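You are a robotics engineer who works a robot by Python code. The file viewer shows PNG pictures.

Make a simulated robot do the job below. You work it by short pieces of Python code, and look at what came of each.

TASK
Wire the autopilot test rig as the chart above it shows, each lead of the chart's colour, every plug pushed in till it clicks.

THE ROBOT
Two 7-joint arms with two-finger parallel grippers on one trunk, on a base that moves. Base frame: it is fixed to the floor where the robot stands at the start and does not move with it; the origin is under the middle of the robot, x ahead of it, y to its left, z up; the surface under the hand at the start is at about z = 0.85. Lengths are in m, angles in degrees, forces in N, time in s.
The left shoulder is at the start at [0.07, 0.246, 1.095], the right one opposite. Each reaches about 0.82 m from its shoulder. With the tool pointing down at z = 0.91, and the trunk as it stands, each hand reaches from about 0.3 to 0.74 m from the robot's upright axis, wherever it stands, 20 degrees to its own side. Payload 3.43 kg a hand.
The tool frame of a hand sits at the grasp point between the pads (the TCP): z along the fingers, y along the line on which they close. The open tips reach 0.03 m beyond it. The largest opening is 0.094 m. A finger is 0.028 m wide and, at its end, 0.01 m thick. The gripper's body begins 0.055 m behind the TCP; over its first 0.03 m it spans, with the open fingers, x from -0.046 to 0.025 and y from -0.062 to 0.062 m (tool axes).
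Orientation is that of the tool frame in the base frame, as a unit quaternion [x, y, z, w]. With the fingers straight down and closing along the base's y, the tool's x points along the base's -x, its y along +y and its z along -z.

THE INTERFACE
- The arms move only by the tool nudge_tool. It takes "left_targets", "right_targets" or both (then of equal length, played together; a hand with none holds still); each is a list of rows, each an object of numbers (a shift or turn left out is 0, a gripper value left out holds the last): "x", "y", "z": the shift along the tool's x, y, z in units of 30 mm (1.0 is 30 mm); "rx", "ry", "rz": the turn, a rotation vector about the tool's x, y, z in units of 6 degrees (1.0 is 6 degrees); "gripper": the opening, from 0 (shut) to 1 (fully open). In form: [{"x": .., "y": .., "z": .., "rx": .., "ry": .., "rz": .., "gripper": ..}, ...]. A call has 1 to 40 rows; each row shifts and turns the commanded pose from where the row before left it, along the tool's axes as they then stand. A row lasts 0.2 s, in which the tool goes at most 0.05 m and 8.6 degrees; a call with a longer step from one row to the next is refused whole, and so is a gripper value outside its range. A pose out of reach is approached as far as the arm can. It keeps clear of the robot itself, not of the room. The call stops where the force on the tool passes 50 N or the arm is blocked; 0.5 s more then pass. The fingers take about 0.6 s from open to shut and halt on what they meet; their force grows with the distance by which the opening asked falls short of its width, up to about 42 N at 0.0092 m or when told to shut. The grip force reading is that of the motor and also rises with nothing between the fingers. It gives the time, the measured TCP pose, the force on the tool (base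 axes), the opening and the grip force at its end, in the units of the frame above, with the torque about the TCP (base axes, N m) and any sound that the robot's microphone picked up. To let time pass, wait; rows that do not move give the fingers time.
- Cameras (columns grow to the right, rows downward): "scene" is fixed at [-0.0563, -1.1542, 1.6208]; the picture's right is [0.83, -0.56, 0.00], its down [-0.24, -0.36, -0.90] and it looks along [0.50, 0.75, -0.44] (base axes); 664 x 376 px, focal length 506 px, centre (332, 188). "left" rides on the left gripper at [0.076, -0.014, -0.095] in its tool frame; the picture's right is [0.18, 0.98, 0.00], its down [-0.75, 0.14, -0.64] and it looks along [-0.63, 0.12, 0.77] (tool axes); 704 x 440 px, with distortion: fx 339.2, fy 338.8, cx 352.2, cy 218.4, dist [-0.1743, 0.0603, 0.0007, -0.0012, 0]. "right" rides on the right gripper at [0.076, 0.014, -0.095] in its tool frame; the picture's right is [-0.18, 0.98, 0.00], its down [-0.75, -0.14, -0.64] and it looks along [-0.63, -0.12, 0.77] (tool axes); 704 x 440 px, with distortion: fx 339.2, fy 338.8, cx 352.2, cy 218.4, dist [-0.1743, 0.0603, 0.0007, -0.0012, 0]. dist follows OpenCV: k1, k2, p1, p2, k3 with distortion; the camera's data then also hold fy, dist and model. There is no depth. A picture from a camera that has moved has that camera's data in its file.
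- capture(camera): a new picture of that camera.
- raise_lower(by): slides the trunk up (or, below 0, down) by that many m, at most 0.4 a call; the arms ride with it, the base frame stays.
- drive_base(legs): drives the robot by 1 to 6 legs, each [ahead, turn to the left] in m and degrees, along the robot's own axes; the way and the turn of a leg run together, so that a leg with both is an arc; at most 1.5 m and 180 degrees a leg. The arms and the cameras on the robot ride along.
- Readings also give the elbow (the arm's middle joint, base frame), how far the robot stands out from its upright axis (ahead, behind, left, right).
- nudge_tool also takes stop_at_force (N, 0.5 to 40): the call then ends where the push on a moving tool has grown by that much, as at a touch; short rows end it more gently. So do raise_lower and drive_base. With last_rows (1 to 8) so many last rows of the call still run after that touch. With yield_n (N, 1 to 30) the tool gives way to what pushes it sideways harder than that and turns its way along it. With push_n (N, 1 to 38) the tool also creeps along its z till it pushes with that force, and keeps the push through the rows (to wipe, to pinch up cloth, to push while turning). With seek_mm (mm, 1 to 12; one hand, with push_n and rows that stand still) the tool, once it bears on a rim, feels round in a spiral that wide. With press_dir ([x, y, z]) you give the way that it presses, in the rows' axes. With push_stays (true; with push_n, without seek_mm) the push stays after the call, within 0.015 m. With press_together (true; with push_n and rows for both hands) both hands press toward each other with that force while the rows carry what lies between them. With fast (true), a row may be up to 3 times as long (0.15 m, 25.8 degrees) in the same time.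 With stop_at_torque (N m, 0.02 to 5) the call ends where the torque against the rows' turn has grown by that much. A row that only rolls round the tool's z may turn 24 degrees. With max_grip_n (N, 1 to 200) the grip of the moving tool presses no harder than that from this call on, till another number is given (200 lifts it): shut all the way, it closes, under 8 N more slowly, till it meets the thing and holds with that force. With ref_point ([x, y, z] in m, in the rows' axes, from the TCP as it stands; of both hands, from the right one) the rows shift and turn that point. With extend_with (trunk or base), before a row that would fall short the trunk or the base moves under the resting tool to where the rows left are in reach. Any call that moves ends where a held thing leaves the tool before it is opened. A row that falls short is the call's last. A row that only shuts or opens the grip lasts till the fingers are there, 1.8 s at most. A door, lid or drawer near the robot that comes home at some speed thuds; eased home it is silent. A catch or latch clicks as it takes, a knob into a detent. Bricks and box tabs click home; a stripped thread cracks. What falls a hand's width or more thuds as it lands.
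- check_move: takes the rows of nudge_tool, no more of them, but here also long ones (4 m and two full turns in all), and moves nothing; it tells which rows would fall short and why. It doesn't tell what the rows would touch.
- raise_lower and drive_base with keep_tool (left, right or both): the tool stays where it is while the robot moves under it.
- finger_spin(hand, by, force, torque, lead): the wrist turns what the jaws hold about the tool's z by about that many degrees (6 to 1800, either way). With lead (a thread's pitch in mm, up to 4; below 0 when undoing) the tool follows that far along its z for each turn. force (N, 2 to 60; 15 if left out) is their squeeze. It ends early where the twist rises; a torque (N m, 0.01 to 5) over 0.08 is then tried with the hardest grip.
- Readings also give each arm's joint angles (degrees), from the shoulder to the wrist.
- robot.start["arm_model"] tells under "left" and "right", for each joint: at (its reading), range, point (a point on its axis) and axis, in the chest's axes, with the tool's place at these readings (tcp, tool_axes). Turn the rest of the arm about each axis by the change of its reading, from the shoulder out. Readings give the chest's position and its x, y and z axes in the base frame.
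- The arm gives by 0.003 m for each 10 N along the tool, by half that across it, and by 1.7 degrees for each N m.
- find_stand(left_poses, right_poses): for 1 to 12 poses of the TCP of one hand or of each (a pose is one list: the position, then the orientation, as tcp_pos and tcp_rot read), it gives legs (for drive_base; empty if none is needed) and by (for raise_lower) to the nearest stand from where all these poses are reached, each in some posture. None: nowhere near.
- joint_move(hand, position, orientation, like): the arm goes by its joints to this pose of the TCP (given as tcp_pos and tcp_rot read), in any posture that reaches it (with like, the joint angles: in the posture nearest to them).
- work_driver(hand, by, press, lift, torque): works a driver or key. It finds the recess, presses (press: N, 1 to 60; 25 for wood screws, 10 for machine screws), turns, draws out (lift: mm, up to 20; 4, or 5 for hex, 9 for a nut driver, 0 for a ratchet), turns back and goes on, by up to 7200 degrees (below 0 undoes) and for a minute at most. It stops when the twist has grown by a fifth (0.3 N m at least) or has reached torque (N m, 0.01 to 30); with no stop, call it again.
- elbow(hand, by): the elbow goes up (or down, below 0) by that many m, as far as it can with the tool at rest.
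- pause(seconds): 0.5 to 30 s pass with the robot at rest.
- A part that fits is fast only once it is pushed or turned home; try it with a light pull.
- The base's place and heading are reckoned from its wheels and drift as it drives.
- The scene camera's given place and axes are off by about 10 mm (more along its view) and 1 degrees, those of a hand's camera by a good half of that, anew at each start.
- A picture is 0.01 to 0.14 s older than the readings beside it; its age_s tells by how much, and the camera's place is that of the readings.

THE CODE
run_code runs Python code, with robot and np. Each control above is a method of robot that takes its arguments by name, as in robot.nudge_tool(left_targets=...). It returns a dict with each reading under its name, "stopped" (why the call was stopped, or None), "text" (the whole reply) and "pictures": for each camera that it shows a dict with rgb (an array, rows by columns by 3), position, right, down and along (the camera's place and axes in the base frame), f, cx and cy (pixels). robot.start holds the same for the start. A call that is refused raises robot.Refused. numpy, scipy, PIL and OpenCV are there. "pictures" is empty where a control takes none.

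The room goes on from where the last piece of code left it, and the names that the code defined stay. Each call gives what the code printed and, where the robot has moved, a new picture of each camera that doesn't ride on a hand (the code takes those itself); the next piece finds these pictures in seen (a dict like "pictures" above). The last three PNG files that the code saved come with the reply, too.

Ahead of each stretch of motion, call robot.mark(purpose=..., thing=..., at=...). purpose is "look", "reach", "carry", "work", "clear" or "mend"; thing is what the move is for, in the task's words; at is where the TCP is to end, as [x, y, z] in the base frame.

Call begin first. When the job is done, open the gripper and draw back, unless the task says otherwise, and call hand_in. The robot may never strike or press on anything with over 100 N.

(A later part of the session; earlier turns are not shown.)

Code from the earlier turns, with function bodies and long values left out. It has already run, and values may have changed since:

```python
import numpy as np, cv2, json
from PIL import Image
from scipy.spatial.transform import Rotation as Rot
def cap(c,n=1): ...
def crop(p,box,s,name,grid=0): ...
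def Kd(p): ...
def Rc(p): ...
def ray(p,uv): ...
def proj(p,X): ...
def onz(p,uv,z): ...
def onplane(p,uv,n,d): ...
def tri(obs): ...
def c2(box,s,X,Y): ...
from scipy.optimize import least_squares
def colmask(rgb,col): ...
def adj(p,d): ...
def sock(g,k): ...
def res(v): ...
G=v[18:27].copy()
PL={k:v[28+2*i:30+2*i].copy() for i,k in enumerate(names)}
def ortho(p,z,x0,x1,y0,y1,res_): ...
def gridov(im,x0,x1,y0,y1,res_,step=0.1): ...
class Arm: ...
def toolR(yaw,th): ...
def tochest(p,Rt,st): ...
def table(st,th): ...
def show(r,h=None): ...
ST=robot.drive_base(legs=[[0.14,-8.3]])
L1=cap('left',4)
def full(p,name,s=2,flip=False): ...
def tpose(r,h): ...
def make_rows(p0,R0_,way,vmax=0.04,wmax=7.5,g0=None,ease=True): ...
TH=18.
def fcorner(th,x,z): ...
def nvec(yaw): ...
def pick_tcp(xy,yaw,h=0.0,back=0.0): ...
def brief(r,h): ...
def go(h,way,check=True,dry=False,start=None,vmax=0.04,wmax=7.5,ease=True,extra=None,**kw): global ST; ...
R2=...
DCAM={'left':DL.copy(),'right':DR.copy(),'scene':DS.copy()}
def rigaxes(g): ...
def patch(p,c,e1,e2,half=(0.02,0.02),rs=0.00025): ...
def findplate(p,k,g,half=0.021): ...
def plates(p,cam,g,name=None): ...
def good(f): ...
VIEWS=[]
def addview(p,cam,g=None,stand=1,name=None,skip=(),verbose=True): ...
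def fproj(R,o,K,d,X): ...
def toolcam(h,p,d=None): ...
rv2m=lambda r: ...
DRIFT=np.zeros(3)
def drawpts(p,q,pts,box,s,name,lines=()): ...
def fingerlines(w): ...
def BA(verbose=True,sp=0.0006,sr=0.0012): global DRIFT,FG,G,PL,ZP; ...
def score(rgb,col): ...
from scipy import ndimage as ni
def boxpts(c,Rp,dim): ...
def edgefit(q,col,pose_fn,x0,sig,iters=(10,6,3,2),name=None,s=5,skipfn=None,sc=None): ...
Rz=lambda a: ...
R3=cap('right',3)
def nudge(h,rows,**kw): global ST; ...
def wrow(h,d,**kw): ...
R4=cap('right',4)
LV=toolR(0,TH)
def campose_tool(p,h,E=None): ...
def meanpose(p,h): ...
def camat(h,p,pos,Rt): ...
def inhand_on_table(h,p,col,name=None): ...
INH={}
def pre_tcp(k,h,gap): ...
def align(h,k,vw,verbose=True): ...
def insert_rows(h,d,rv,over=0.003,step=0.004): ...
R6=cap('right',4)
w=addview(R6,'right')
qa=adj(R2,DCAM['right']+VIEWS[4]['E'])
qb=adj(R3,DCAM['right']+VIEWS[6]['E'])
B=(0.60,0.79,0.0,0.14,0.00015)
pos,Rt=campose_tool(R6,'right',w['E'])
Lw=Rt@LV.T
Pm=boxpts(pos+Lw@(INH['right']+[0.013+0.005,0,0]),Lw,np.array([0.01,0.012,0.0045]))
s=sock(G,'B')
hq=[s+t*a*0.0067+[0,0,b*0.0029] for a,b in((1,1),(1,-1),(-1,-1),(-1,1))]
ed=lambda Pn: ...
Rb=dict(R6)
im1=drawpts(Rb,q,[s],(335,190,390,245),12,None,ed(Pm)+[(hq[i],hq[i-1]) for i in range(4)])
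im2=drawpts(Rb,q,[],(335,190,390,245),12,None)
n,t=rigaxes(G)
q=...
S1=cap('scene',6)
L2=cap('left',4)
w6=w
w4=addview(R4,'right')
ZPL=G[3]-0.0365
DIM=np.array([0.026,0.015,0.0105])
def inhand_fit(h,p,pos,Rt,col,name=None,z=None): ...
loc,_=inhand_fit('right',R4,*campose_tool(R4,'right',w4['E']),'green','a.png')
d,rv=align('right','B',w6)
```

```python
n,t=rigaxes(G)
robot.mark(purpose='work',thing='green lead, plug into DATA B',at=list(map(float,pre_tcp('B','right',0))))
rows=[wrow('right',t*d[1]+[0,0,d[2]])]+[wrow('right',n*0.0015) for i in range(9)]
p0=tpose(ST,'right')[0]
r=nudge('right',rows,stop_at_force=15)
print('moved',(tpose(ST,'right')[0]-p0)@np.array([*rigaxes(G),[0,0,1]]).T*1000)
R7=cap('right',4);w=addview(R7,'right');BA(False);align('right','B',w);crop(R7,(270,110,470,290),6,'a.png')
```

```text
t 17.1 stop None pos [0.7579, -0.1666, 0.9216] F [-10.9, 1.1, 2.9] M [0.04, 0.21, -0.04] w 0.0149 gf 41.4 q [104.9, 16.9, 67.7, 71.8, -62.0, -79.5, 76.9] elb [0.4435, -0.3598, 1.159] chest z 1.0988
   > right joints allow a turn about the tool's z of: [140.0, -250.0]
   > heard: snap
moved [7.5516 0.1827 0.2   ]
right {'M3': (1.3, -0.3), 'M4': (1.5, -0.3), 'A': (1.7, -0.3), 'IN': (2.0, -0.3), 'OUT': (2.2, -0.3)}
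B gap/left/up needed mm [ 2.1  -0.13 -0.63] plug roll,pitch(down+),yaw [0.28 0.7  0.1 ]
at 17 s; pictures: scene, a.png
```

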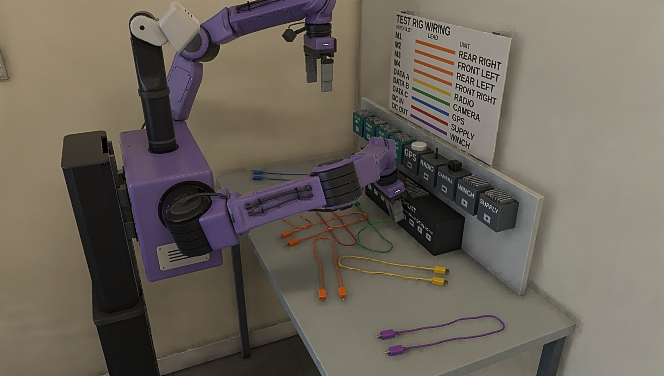

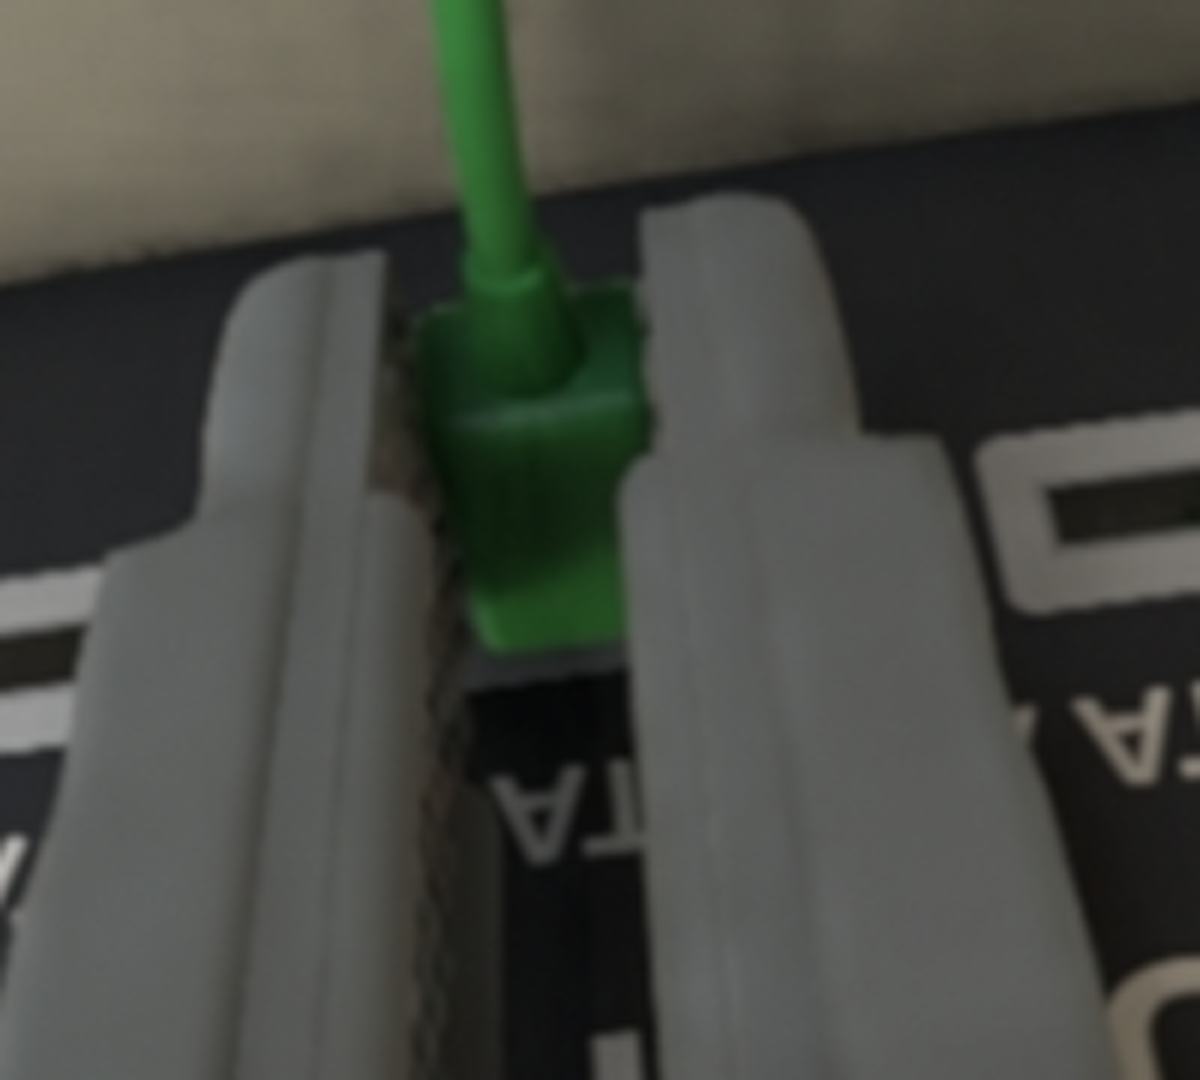

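```python
print(ST['text'])
p0=tpose(ST,'right')[0]
robot.mark(purpose='work',thing='green lead, light pull at DATA B',at=list(map(float,p0-n*0.001)))
r=nudge('right',[wrow('right',-n*0.002) for i in range(3)]+[{},{},{}])
print('moved',(tpose(ST,'right')[0]-p0)@np.array([*rigaxes(G),[0,0,1]]).T*1000);print(ST['robot x, y, heading'],ST['chest position'],ST['chest axes'])
R8=cap('right',4);w=addview(R8,'right');BA();align('right','B',w);crop(R8,(270,110,470,290),6,'a.png')
```

```text
time: 17.1
left_tcp_pos: [0.6265, 0.0223, 1.2798]
left_tcp_rot: [0.07, 0.998, 0.001, 0.001]
left_wrist_force: [0.6, 0.8, -0.5]
left_moment: [-0.01, 0.0, 0.02]
left_gripper_width: 0.0939
left_grasp_force: 0.1
left_joint angles: [158.4, 4.1, 36.6, 60.0, 31.3, -131.0, 77.3]
left_elbow: [0.3698, 0.2099, 1.3618]
right_tcp_pos: [0.7579, -0.1666, 0.9216]
right_tcp_rot: [0.07, 0.986, -0.009, 0.151]
right_wrist_force: [-10.9, 1.1, 2.9]
right_moment: [0.04, 0.21, -0.04]
right_gripper_width: 0.0149
right_grasp_force: 41.4
right_joint angles: [104.9, 16.9, 67.7, 71.8, -62.0, -79.5, 76.9]
right_elbow: [0.4435, -0.3598, 1.159]
right joints allow a turn about the tool's z of: [140.0, -250.0]
trunk travel left (down, up): [-0.68, 0.16]
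robot x, y, heading: [0.1363, -0.0089, -8.1]
stands out: [0.662, 0.272, 0.325, 0.382]
chest position: [0.1373, -0.0089, 1.0988]
chest axes: [[0.9901, -0.1405, 0.0018], [0.1405, 0.9901, 0.0], [-0.0018, 0.0003, 1.0]]
heard: snap
t 18.4 stop None pos [0.7575, -0.1665, 0.9211] F [3.2, 1.2, 2.4] M [0.02, -0.16, 0.07] w 0.0149 gf 42.2 q [105.5, 17.6, 67.2, 73.6, -63.2, -78.4, 77.9] elb [0.4406, -0.3636, 1.1641] chest z 1.0999
   > right joints allow a turn about the tool's z of: [140.0, -250.0]
moved [-0.4102  0.0419 -0.5   ]
[0.1364, -0.0089, -8.1] [0.138, -0.0107, 1.0999] [[0.9901, -0.1405, -0.0003], [0.1405, 0.9901, -0.0004], [0.0004, 0.0003, 1.0]]
right {'M3': (1.1, -1.3), 'M4': (0.9, -1.2), 'A': (0.8, -1.3), 'IN': (-0.2, -1.1), 'OUT': (-0.4, -1.1)}
0 left 6 rms px 0.03 pose [0.2 0.1 0. ] [-0.02  0.    0.03]
1 right 10 rms px 0.08 pose [-0.2 -0.1  0.1] [-0.01  0.   -0.03]
2 left 12 rms px 0.06 pose [-0.  1.  0.] [0.01 0.02 0.  ]
3 right 9 rms px 0.07 pose [0.8 0.2 0.1] [-0.06 -0.01 -0.03]
4 right 3 rms px 0.05 pose [-0.1 -0.2 -0.2] [0.02 0.01 0.  ]
5 scene 18 rms px 0.14 pose [-0.  0. -0.] [-0. -0. -0.]
6 right 2 rms px 0.03 pose [-0.4  0.1 -0.1] [ 0.    0.01 -0.  ]
7 right 4 rms px 0.06 pose [-0.4  0.1 -0.5] [ 0.02 -0.01  0.06]
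8 right 4 rms px 0.03 pose [-0.1  0.1 -0.1] [ 0.    0.   -0.01]
9 right 2 rms px 0.11 pose [ 0.3 -0.1 -0.1] [ 0.03 -0.01 -0.  ]
10 right 5 rms px 0.08 pose [-0.7 -1.2  0.4] [-0.01 -0.01 -0.01]
11 right 5 rms px 0.1 pose [ 0.6 -0.4  0.6] [-0.01  0.02  0.02]
left finger res [[-0.3, 0.3], [-0.0, 0.8], [-0.5, -1.0], [0.5, -0.5]]
right finger res [[0.1, -0.5], [0.2, 2.8], [0.4, 0.7], [0.7, -0.9], [-1.2, -0.3], [-0.6, -0.5], [0.1, 0.2]]
left [-3.3  1.3  0.4] [-0.09  0.17  0.52] +- [0.3 0.8 0.8]
right [-4.4 -3.1  7.1] [ 0.03  0.32 -0.53] +- [0.2 0.7 0.7]
scene [-6.5  5.6 18.3] [-0.13 -1.78 -0.61] +- [3.5 2.6 2.5]
G [ 0.7947 -0.1302 -0.1433  0.8961  0.042   0.0349  0.      1.0322  0.0839] -8.21 +- [0.5 0.4 1.7 1.  0.1 0.3 0.1 1.  0.1] drift [-0.0002  0.0012 -0.001 ] zp 0.86 fg [ 0.9678 13.1452 28.3769]
B gap/left/up needed mm [ 2.24 -0.16 -0.82] plug roll,pitch(down+),yaw [ 0.39 -0.14  0.01]
at 18 s; pictures: scene, a.png
```

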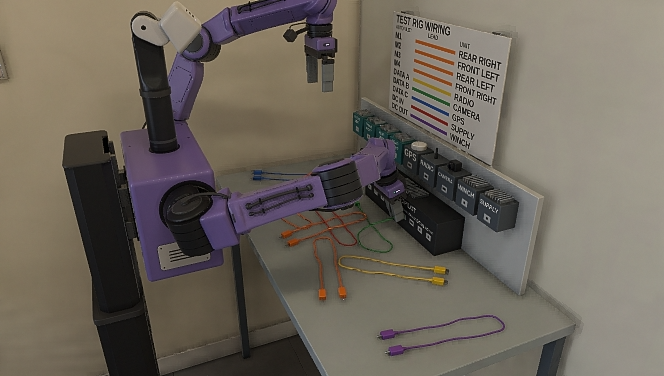

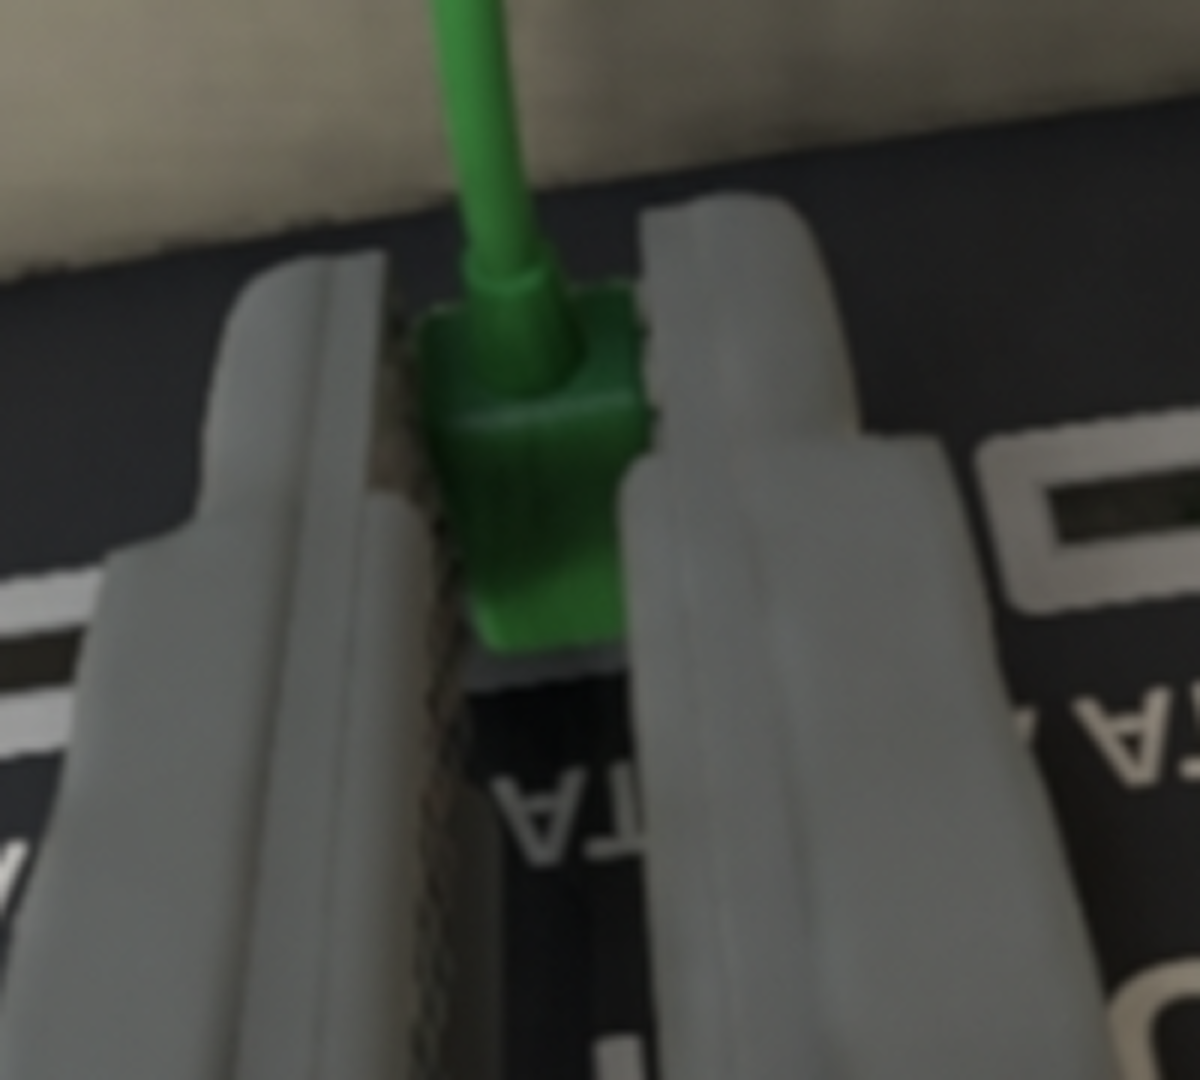

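```python
def fit_table(q,col,xy,yaw,name=None,sig=0.01,iters=(10,6,3,2)):
    z=G[3]-0.0365
    fn=lambda x:(np.array([x[0],x[1],z]),Rz(x[2]),np.array([0.0258,0.0147,0.0105]))
    x,e,n_,im=edgefit(q,col,fn,[xy[0],xy[1],yaw],np.array([sig,sig,12]),iters=iters,name=name)
    return x,e,n_,im
x,e,n_,im=fit_table(adj(R4,DCAM['right']+w4['E']),'red',PL['r2'],83);print(x,e,n_,PL['r2'])
print(fit_table(adj(L2,DCAM['left']),'red',PL['r2'],83,iters=(4,3,2))[:3])
ZG={'right':0.8850,'left':0.8850}
def pick_tcp(h,xy,yaw,up=0.0,back=0.0): return np.r_[xy[:2],ZG[h]+up]-nvec(yaw)*(0.0140+back)
fl=lambda a:[round(float(b),4) for b in a]
def release(h,thing,op=0.33,up=0.035,back=0.022):
    p,Rt=tpose(ST,h);n,t=rigaxes(G);tgt=p-n*back+[0,0,up]
    robot.mark(purpose='clear',thing=thing,at=fl(tgt))
    dw=tgt-p
    return nudge(h,[{'gripper':op},wrow(h,dw*0.25),wrow(h,dw*0.4),wrow(h,dw*0.35)])
def yawof(h):
    Lw=tpose(ST,h)[1]@LV.T;return np.degrees(np.arctan2(Lw[1,0],Lw[0,0]))
def turnway(p0,y0,p1,y1,mids=(),grip=None):
    """waypoints from p0 through mids to p1 with the yaw spread over the way"""
    Pn=[np.array(p0)]+[np.array(m,float) for m in mids]+[np.array(p1)]
    s=np.r_[0,np.cumsum([np.linalg.norm(b-a) for a,b in zip(Pn,Pn[1:])])];s/=s[-1];way=[]
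    for i in range(1,len(Pn)):
        k=int(abs((y1-y0)*(s[i]-s[i-1]))//150)+1
        for j in range(1,k+1):
            u=j/k;way.append((Pn[i-1]+(Pn[i]-Pn[i-1])*u,toolR(y0+(y1-y0)*(s[i-1]+(s[i]-s[i-1])*u),TH),grip))
    return way
release('right','green lead at DATA B')
c=x[:2];yaw=x[2];p0=tpose(ST,'right')[0]
tgt=pick_tcp('right',c,yaw,0.002)
robot.mark(purpose='reach',thing='red lead, first plug',at=fl(tgt))
way=turnway(p0,yawof('right'),pick_tcp('right',c,yaw,0.04,0.003),yaw,[(0.685,-0.06,0.96)],0.35)+[(pick_tcp('right',c,yaw,0.015),toolR(yaw,TH)),(tgt,toolR(yaw,TH))]
r=go('right',way)
Ra=cap('right',3);full(Ra,'a.png')
```

```text
[ 0.677   0.0838 80.922 ] 0.21577927283950887 34 [0.6768 0.0865]
(array([ 0.6774,  0.0858, 80.8263]), 0.09493152868049813, 15)
t 20.4 stop None pos [0.7349, -0.1643, 0.9555] F [-0.4, 0.8, -1.4] M [-0.01, 0.02, -0.03] w 0.0307 gf 0.0 q [111.2, 20.3, 66.7, 80.4, -59.4, -81.2, 81.4] elb [0.4285, -0.3781, 1.1903] chest z 1.0998
   > right joints allow a turn about the tool's z of: [130.0, -260.0]
14 rows; err mm [ 0.8  0.1 -0.7] deg [0.13 0.1  0.06]
t 23.7 stop None pos [0.6756, 0.0701, 0.8863] F [-0.3, 0.5, 0.3] M [0.03, 0.02, -0.01] w 0.0327 gf 0.0 q [89.6, -3.6, 85.1, 62.6, -57.3, -81.6, -1.2] elb [0.4661, -0.2557, 1.0913] chest z 1.0969
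   > right joints allow a turn about the tool's z of: [200.0, -170.0]
at 24 s; pictures: scene, a.png
```

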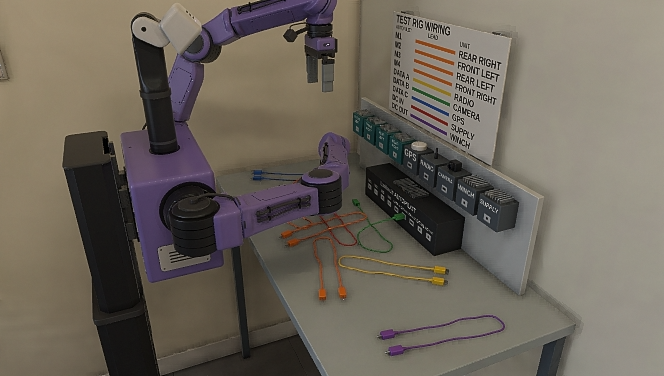

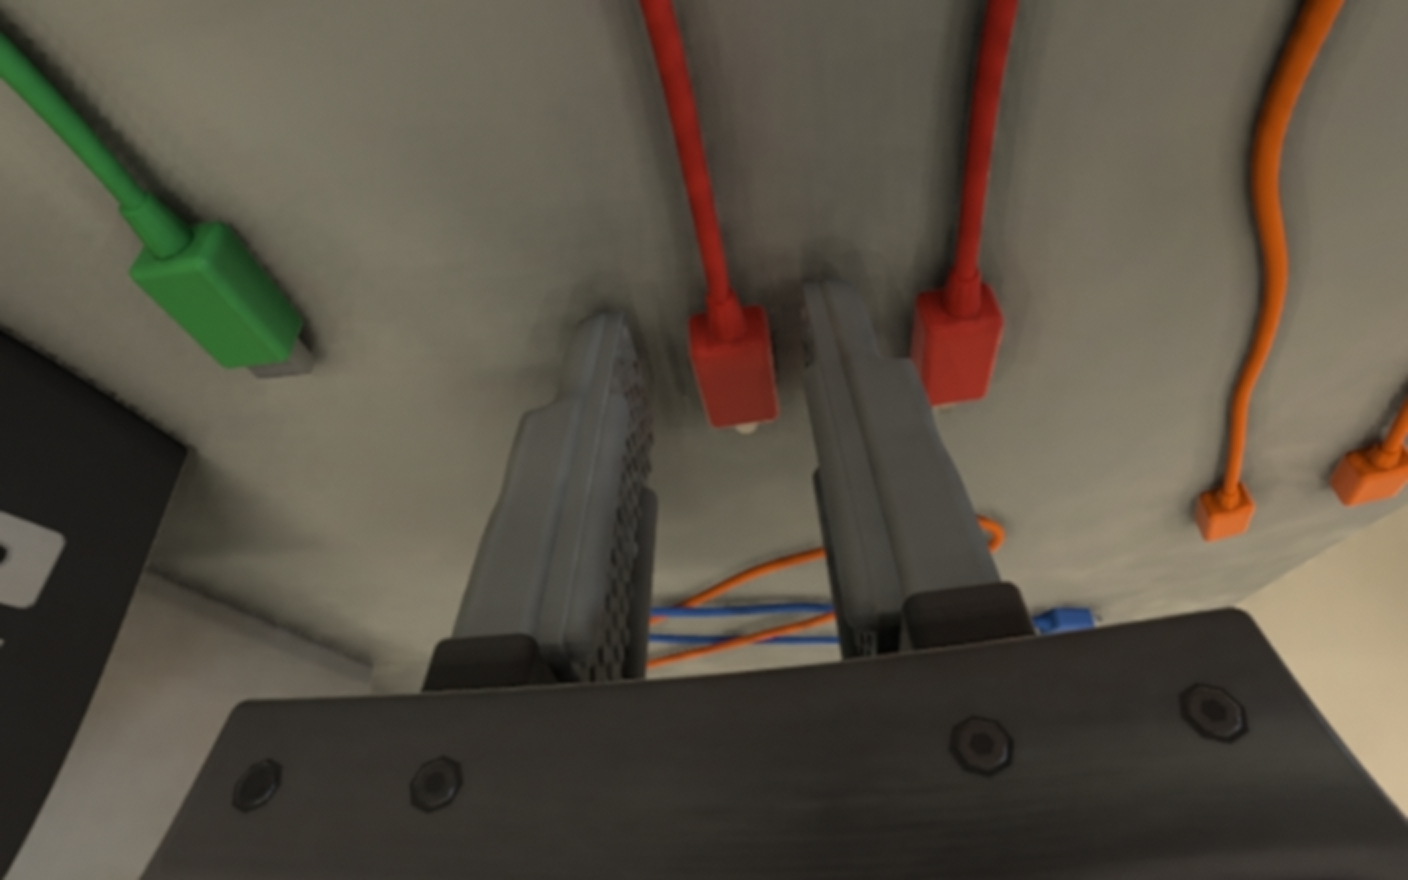

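```python
def grasp(h,col,thing,p=None,maxfix=0.006):
    p=cap(h,3) if p is None else p
    pos,Rt=meanpose(p,h);q=adj(camat(h,p,pos,Rt),DCAM[h]);yaw=yawof(h)
    x,e,n_,im=fit_table(q,col,(pos+nvec(yaw)*0.014)[:2],yaw,sig=0.006)
    tgt=pick_tcp(h,x[:2],yaw);dw=tgt-pos
    print('plug',x,'res',round(e,2),n_,'fix mm',(dw*1000).round(1),'dyaw',round(x[2]-yaw,1))
    Image.fromarray(im).save('b.png')
    if np.linalg.norm(dw[:2])>maxfix or e>0.5 or n_<20 or abs(x[2]-yaw)>7: print('NOT closing');return None
    robot.mark(purpose='reach',thing=thing,at=fl(tgt))
    nudge(h,[wrow(h,dw,gripper=0.25),{'gripper':0.0}])
    p=cap(h,4);pos,Rt=meanpose(p,h)
    loc,rv=inhand_fit(h,p,pos,Rt,col,'b.png');INH[h]=np.array([loc[0],0,loc[2]]);HELD[h]=dict(p=p,col=col,rv=rv,w=ST[h+'_gripper_width'])
    return p
HELD={}
BIAS={'right':np.array([0.0021,-0.00015,-0.0006]),'left':np.array([0.0021,0,-0.0006])}  # what align reads when a plug is home
def carry(h,k,thing,mids,gap=0.021,lift=0.035,yend=None,dry=False):
    p0=tpose(ST,h)[0];y0=yawof(h);RY=np.degrees(G[2]);n,t=rigaxes(G)
    if yend is not None:
        while y0-yend>180:y0-=360
        while y0-yend<-180:y0+=360
    tgt=pre_tcp(k,h,gap)-t*BIAS[h][1]-[0,0,BIAS[h][2]]
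    p1=p0+[0,0,lift]-nvec(y0)*0.006
    way=[(p1,toolR(y0+np.clip(RY-y0,-4,4),TH))]+turnway(p1,y0+np.clip(RY-y0,-4,4),tgt-n*0.018,RY,mids)+[(tgt,toolR(RY,TH))]
    if not dry:robot.mark(purpose='carry',thing=thing,at=fl(tgt))
    return go(h,way,vmax=0.035,dry=dry)
def viewpose(h,p,name=None,skip=()):
    """refine the hand's pose from the socket plates in view"""
    pos,Rt=meanpose(p,h);pm=camat(h,p,pos,Rt)
    f=plates(pm,h,G,name);obs={k:x['uv'] for k,x in f.items() if good(x) and k not in skip and np.abs(x['off']).max()<4}
    K,d=Kd(p);R,o=Rc(pm),pm['position'];E=np.zeros(6)
    if obs:
        X=np.array([sock(G,k) for k in obs]);U=np.array(list(obs.values()))
        def rf(E):
            dd=DCAM[h]+E;return np.r_[(fproj(R@rv2m(dd[3:]),o+R@dd[:3],K,d,X)-U).ravel()/0.2,E/np.r_[[0.0007]*3,[0.0012]*3]]
        so=least_squares(rf,E,loss='soft_l1',x_scale=0.001);E=so.x
        print('plates',list(obs),'rms',(np.sqrt(np.mean(so.fun[:-6]**2))*0.2).round(2),'shift mm',(R@E[:3]*1000).round(1))
    else:print('no plates')
    return dict(p=pm,E=E,obs=obs,cam=h,stand=1,pts={})
def look(h,k,name='a.png'):
    p=cap(h,4);vw=viewpose(h,p);d,rv=align(h,k,vw,False);d=d-BIAS[h]
    print(k,'to home: fwd/left/up mm',(d*1000).round(2),'roll,pitch,yaw',rv.round(2))
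    q=adj(vw['p'],DCAM[h]+vw['E']);pos,Rt=campose_tool(vw['p'],h,vw['E']);Lw=Rt@LV.T
    pb=dict(p);pb['rgb']=np.clip(p['rgbf']*1.4,0,255).astype(np.uint8)
    cx=int(proj(q,pos+Lw@INH[h])[0])
    im=drawpts(pb,q,[sock(G,k)],(cx-50,130,cx+50,277),6,None,ed(boxpts(pos+Lw@INH[h],Lw,np.array([0.026,0.0143,0.0105]))))
    Image.fromarray(np.hstack([cv2.resize(p['rgb'],(1408,880),interpolation=cv2.INTER_CUBIC)[:,100:1308],im[:880]])).save(name)
    return d,rv,vw
p=grasp('right','red','red lead, first plug',Ra)
if p is not None:
    r=carry('right','IN','red lead, first plug to DC IN',[(0.67,-0.10,0.95)])
    if r:d,rv,vw=look('right','IN')
```

```text
plug [ 0.6758  0.0834 80.6677] res 0.23 49 fix mm [-2.2 -0.2 -1.2] dyaw -0.3
t 24.4 stop None pos [0.6739, 0.0689, 0.8861] F [0.8, 0.5, 3.0] M [-0.02, -0.03, 0.01] w 0.0148 gf 41.6 q [89.7, -3.3, 84.9, 63.3, -57.5, -81.3, -0.9] elb [0.4641, -0.2611, 1.0957] chest z 1.0969
   > right joints allow a turn about the tool's z of: [200.0, -180.0]
in hand (fwd,left,up) mm [ 13.4  -0.2 -26.7] rot [ 0.1   0.05 -0.39] L,W [25.6 13.8] res 0.16 40
14 rows; err mm [-0.9  1.3 -1.3] deg [ 0.15 -0.12 -0.12]
t 27.7 stop None pos [0.7289, -0.2466, 0.922] F [0.3, 0.2, -0.2] M [0.0, 0.03, 0.01] w 0.0147 gf 41.4 q [107.2, 32.7, 67.0, 85.9, -66.8, -78.5, 75.6] elb [0.4035, -0.4326, 1.1652] chest z 1.0995
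   > right joints allow a turn about the tool's z of: [160.0, -250.0]
plates ['A'] rms 0.02 shift mm [ 0.5 -0.5  0.4]
IN to home: fwd/left/up mm [18.11 -0.98  0.56] roll,pitch,yaw [ 0.15 -0.13 -0.11]
at 28 s; pictures: scene, b.png, a.png
```

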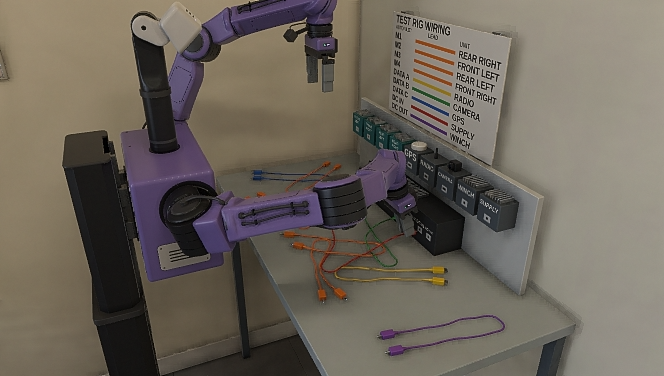

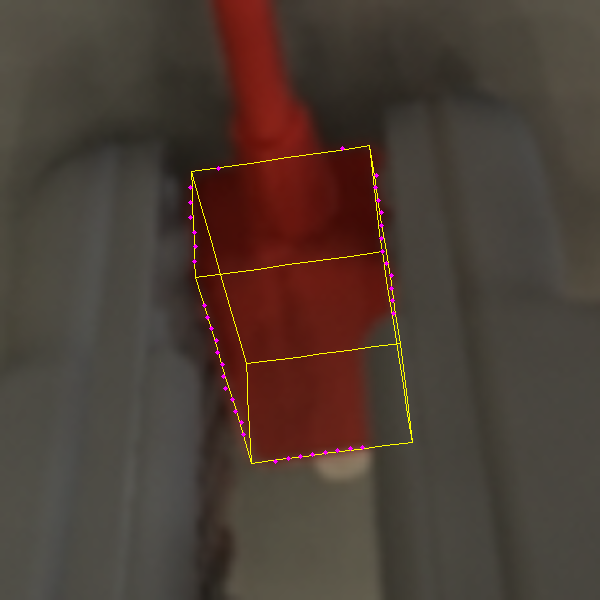

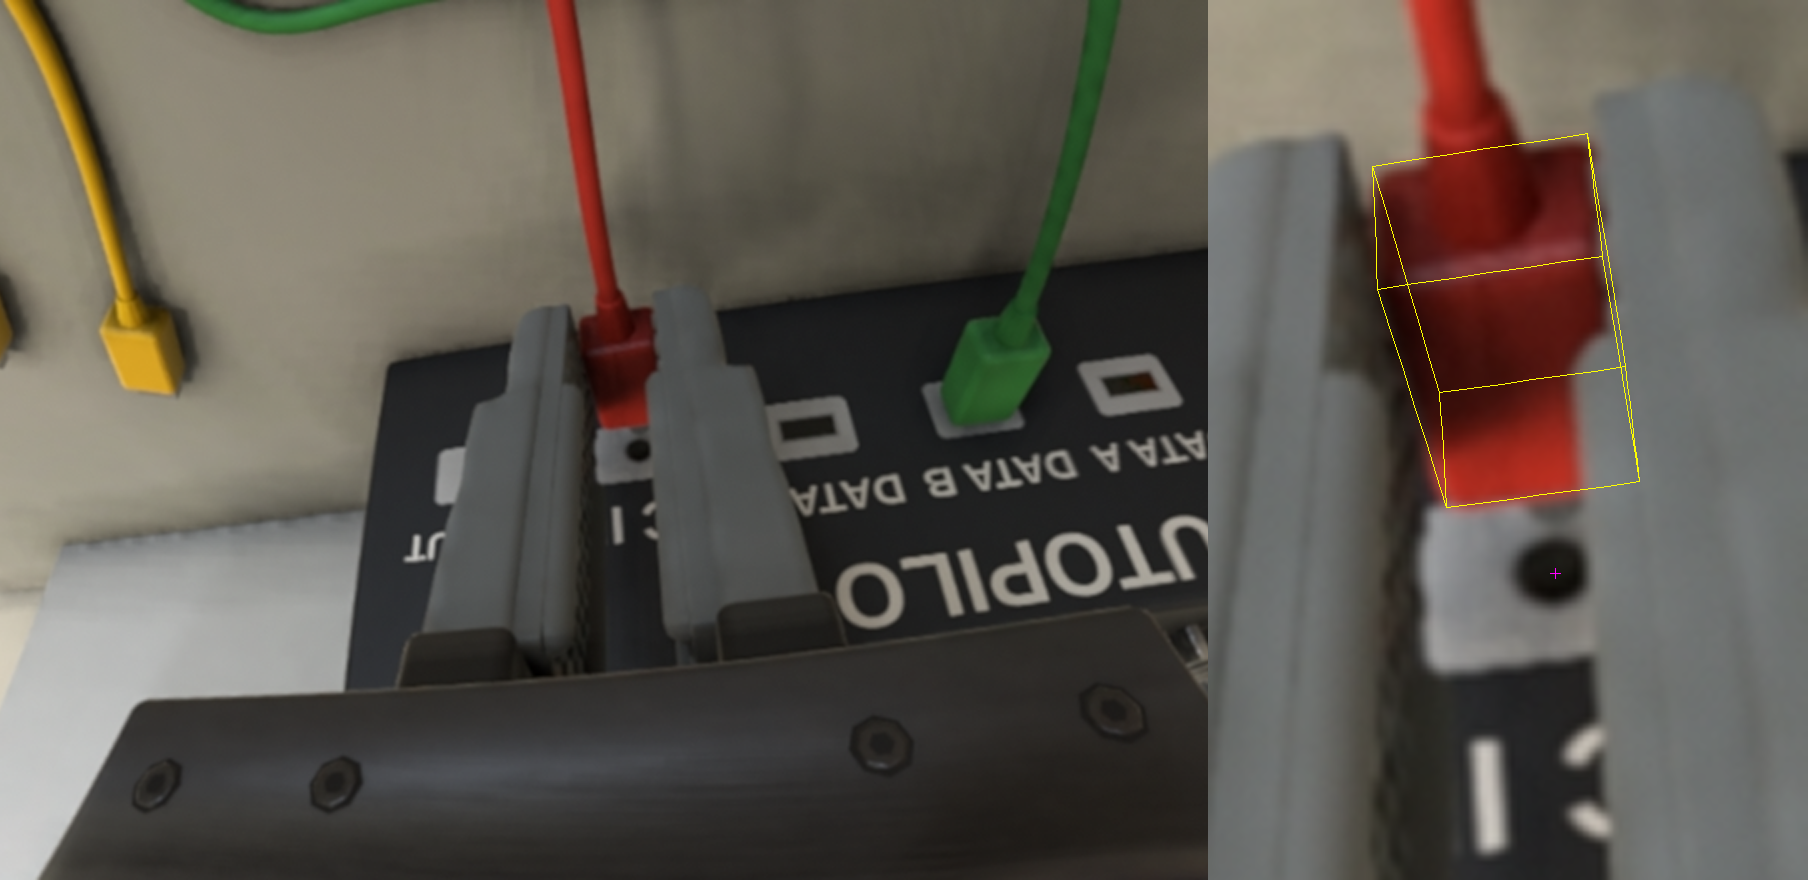

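```python
def push(h,k,d,thing,nose=0.009,over=0.0055,lim=18):
    n,t=rigaxes(G);p0=tpose(ST,h)[0];up=np.array([0,0,1.])
    robot.mark(purpose='work',thing=thing,at=fl(p0+n*d[0]+t*d[1]+up*d[2]))
    free=max(d[0]-nose-0.002,0);N=max(1,int(np.ceil(free/0.004)))
    rows=[wrow(h,n*free/N+((t*d[1]+up*d[2]) if i==0 else 0)) for i in range(N)]
    rest=d[0]-free+over;N=int(np.ceil(rest/0.0019));rows+=[wrow(h,n*rest/N) for i in range(N)]
    r=nudge(h,rows,stop_at_force=lim)
    mv=(tpose(ST,h)[0]-p0)@np.array([n,t,up]).T;print('moved mm',(mv*1000).round(1),'wanted',(d*1000).round(1))
    snap='snap' in r['text'] or 'click' in r['text']
    if snap and r['stopped'] is None:
        F=-np.array(r[h+'_wrist_force'])@n;back=float(np.clip((F+3)*0.00043,0.002,0.009));p1=tpose(ST,h)[0]
        r=nudge(h,[wrow(h,-n*back/2),wrow(h,-n*back/2),{},{}])
        print('pull N',round(float(np.array(r[h+'_wrist_force'])@n),1),'gave mm',round(float((p1-tpose(ST,h)[0])@n*1000),1))
    return snap
ok=push('right','IN',d,'red lead, plug into DC IN')
d,rv,vw=look('right','IN')
def overview(name='c.png'):
    s=cap('scene',4);crop(s,(220,95,540,376),4,name,20);return s
S2=overview()
```

```text
t 30.7 stop stopped in row 11 (right hand): the force on the tool changed by as much as was asked; the commanded pose now lies on the row's line, as far along as the tool got pos [0.7461, -0.2503, 0.9255] F [-5.1, -0.3, 0.2] M [0.0, 0.19, -0.02] w 0.0148 gf 42.4 q [106.4, 29.6, 67.0, 79.5, -63.9, -79.4, 71.8] elb [0.4107, -0.4179, 1.1623] chest z 1.0995
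   > right joints allow a turn about the tool's z of: [160.0, -250.0]
   > heard: snap
   > stopped in row 11 (right hand): the force on the tool changed by as much as was asked; the commanded pose now lies on the row's line, as far along as the tool got
moved mm [17.6 -1.2  3.5] wanted [18.1 -1.   0.6]
plates ['A', 'C'] rms 0.14 shift mm [ 0.5 -0.1  0.1]
IN to home: fwd/left/up mm [ 1.97  0.07 -1.06] roll,pitch,yaw [-0.34  0.9   0.12]
at 31 s; pictures: scene, a.png, c.png
```

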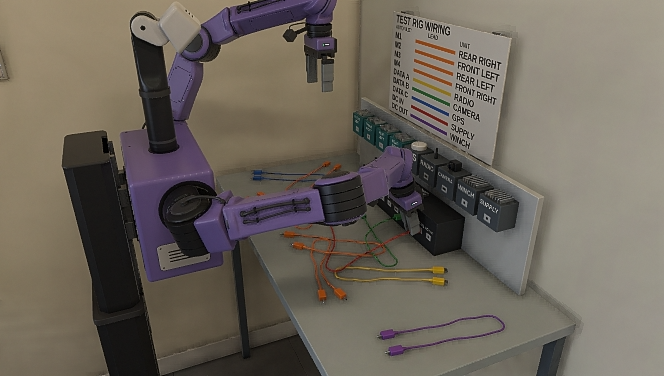

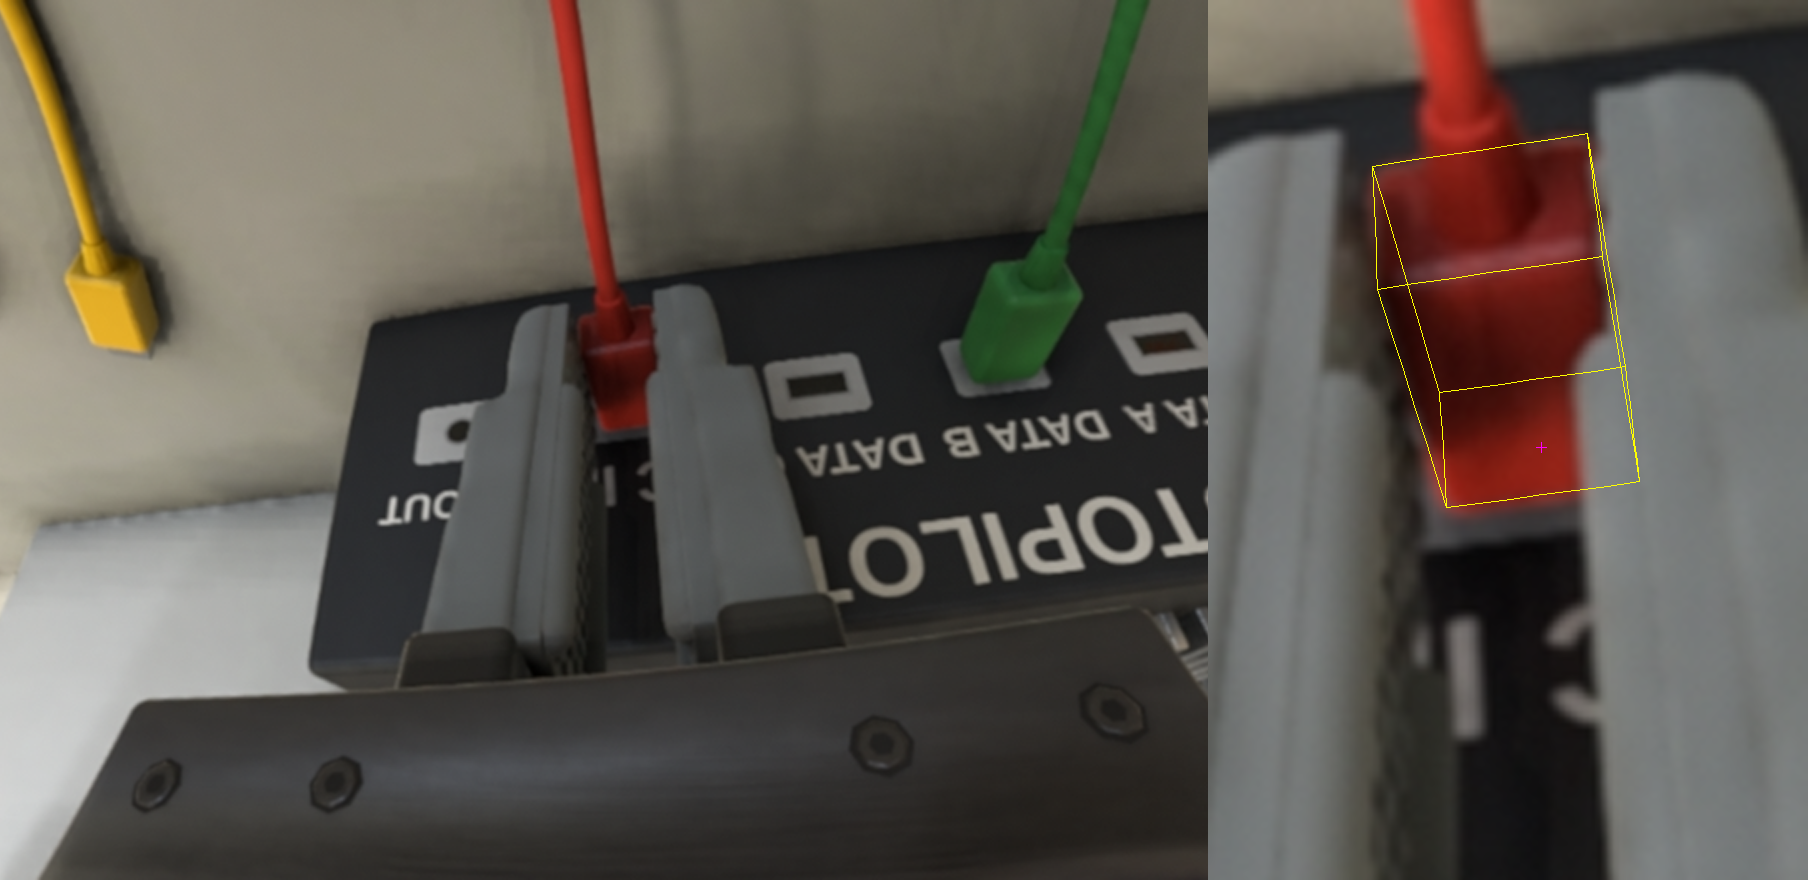

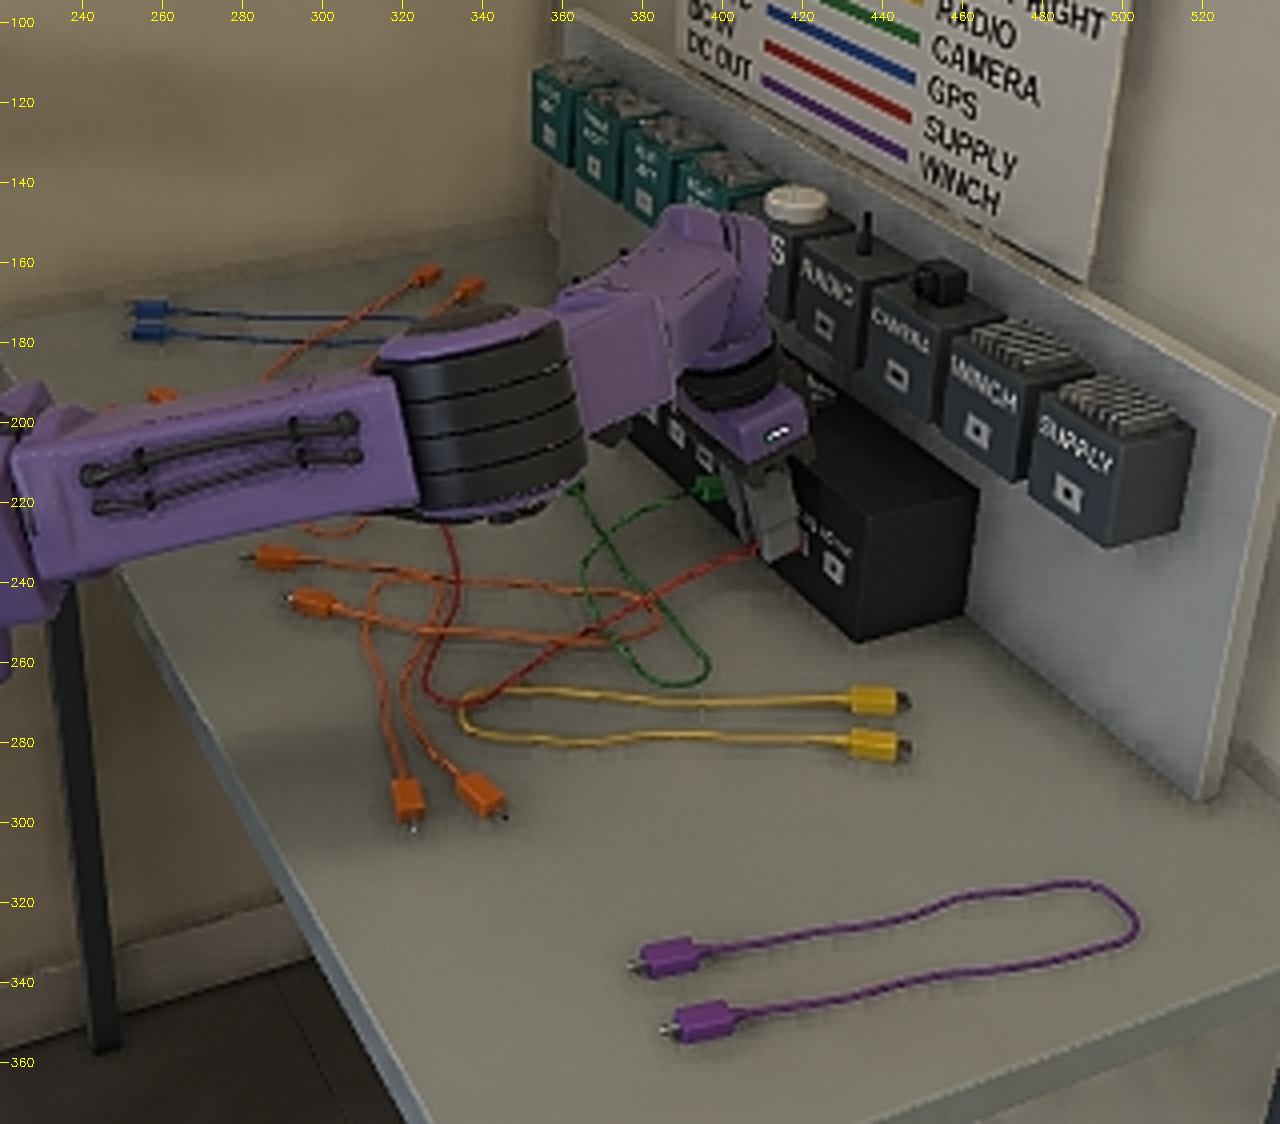

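```python
def pull(h):
    n,t=rigaxes(G);F=-np.array(ST[h+'_wrist_force'])@n;back=float(np.clip((F+3.5)*0.00043,0.002,0.009));p1=tpose(ST,h)[0]
    r=nudge(h,[wrow(h,-n*back/2),wrow(h,-n*back/2),{},{}])
    Fp=float(np.array(r[h+'_wrist_force'])@n);gave=float((p1-tpose(ST,h)[0])@n*1000)
    print('pull N',round(Fp,1),'gave mm',round(gave,1));return Fp,gave
def push(h,k,d,thing,nose=0.009,over=0.0055,lim=22):
    n,t=rigaxes(G);p0=tpose(ST,h)[0];up=np.array([0,0,1.])
    robot.mark(purpose='work',thing=thing,at=fl(p0+n*d[0]+t*d[1]+up*d[2]))
    free=max(d[0]-nose-0.002,0);N=max(1,int(np.ceil(free/0.004)))
    rows=[wrow(h,n*free/N+((t*d[1]+up*d[2]) if i==0 else 0)) for i in range(N)]
    rest=d[0]-free+over;N=int(np.ceil(rest/0.0019));rows+=[wrow(h,n*rest/N) for i in range(N)]
    r=nudge(h,rows,stop_at_force=lim)
    mv=(tpose(ST,h)[0]-p0)@np.array([n,t,up]).T;print('moved mm',(mv*1000).round(1),'wanted',(d*1000).round(1))
    snap='snap' in r['text'] or 'click' in r['text']
    if snap:pull(h)
    return snap
robot.mark(purpose='work',thing='red lead, light pull at DC IN',at=fl(tpose(ST,'right')[0]))
pull('right')
BIAS['right']=np.array([0.003,-0.0001,-0.0011])
L3=cap('left',4)
def top(p,cam,name,B=(0.33,0.95,-0.62,0.48,0.0007),z=0.858):
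    q=adj(p,DCAM[cam])
    if cam=='scene':
        Rz_=rv2m([0,0,DRIFT[2]]);q['position']=Rz_@q['position']+[DRIFT[0],DRIFT[1],0]
        for k in('right','down','along'):q[k]=Rz_@q[k]
    Image.fromarray(gridov(ortho(q,z,*B),*B)).save(name);return q
top(L3,'left','a.png');top(S2,'scene','b.png')
```

```text
t 31.6 stop None pos [0.7456, -0.2504, 0.925] F [2.3, 0.5, 1.1] M [0.0, -0.05, -0.01] w 0.0148 gf 42.0 q [106.8, 30.4, 66.7, 81.0, -65.2, -78.3, 72.5] elb [0.4076, -0.4203, 1.162] chest z 1.0989
   > right joints allow a turn about the tool's z of: [160.0, -250.0]
pull N 2.2 gave mm 0.5
at 32 s; pictures: scene, a.png, b.png
```

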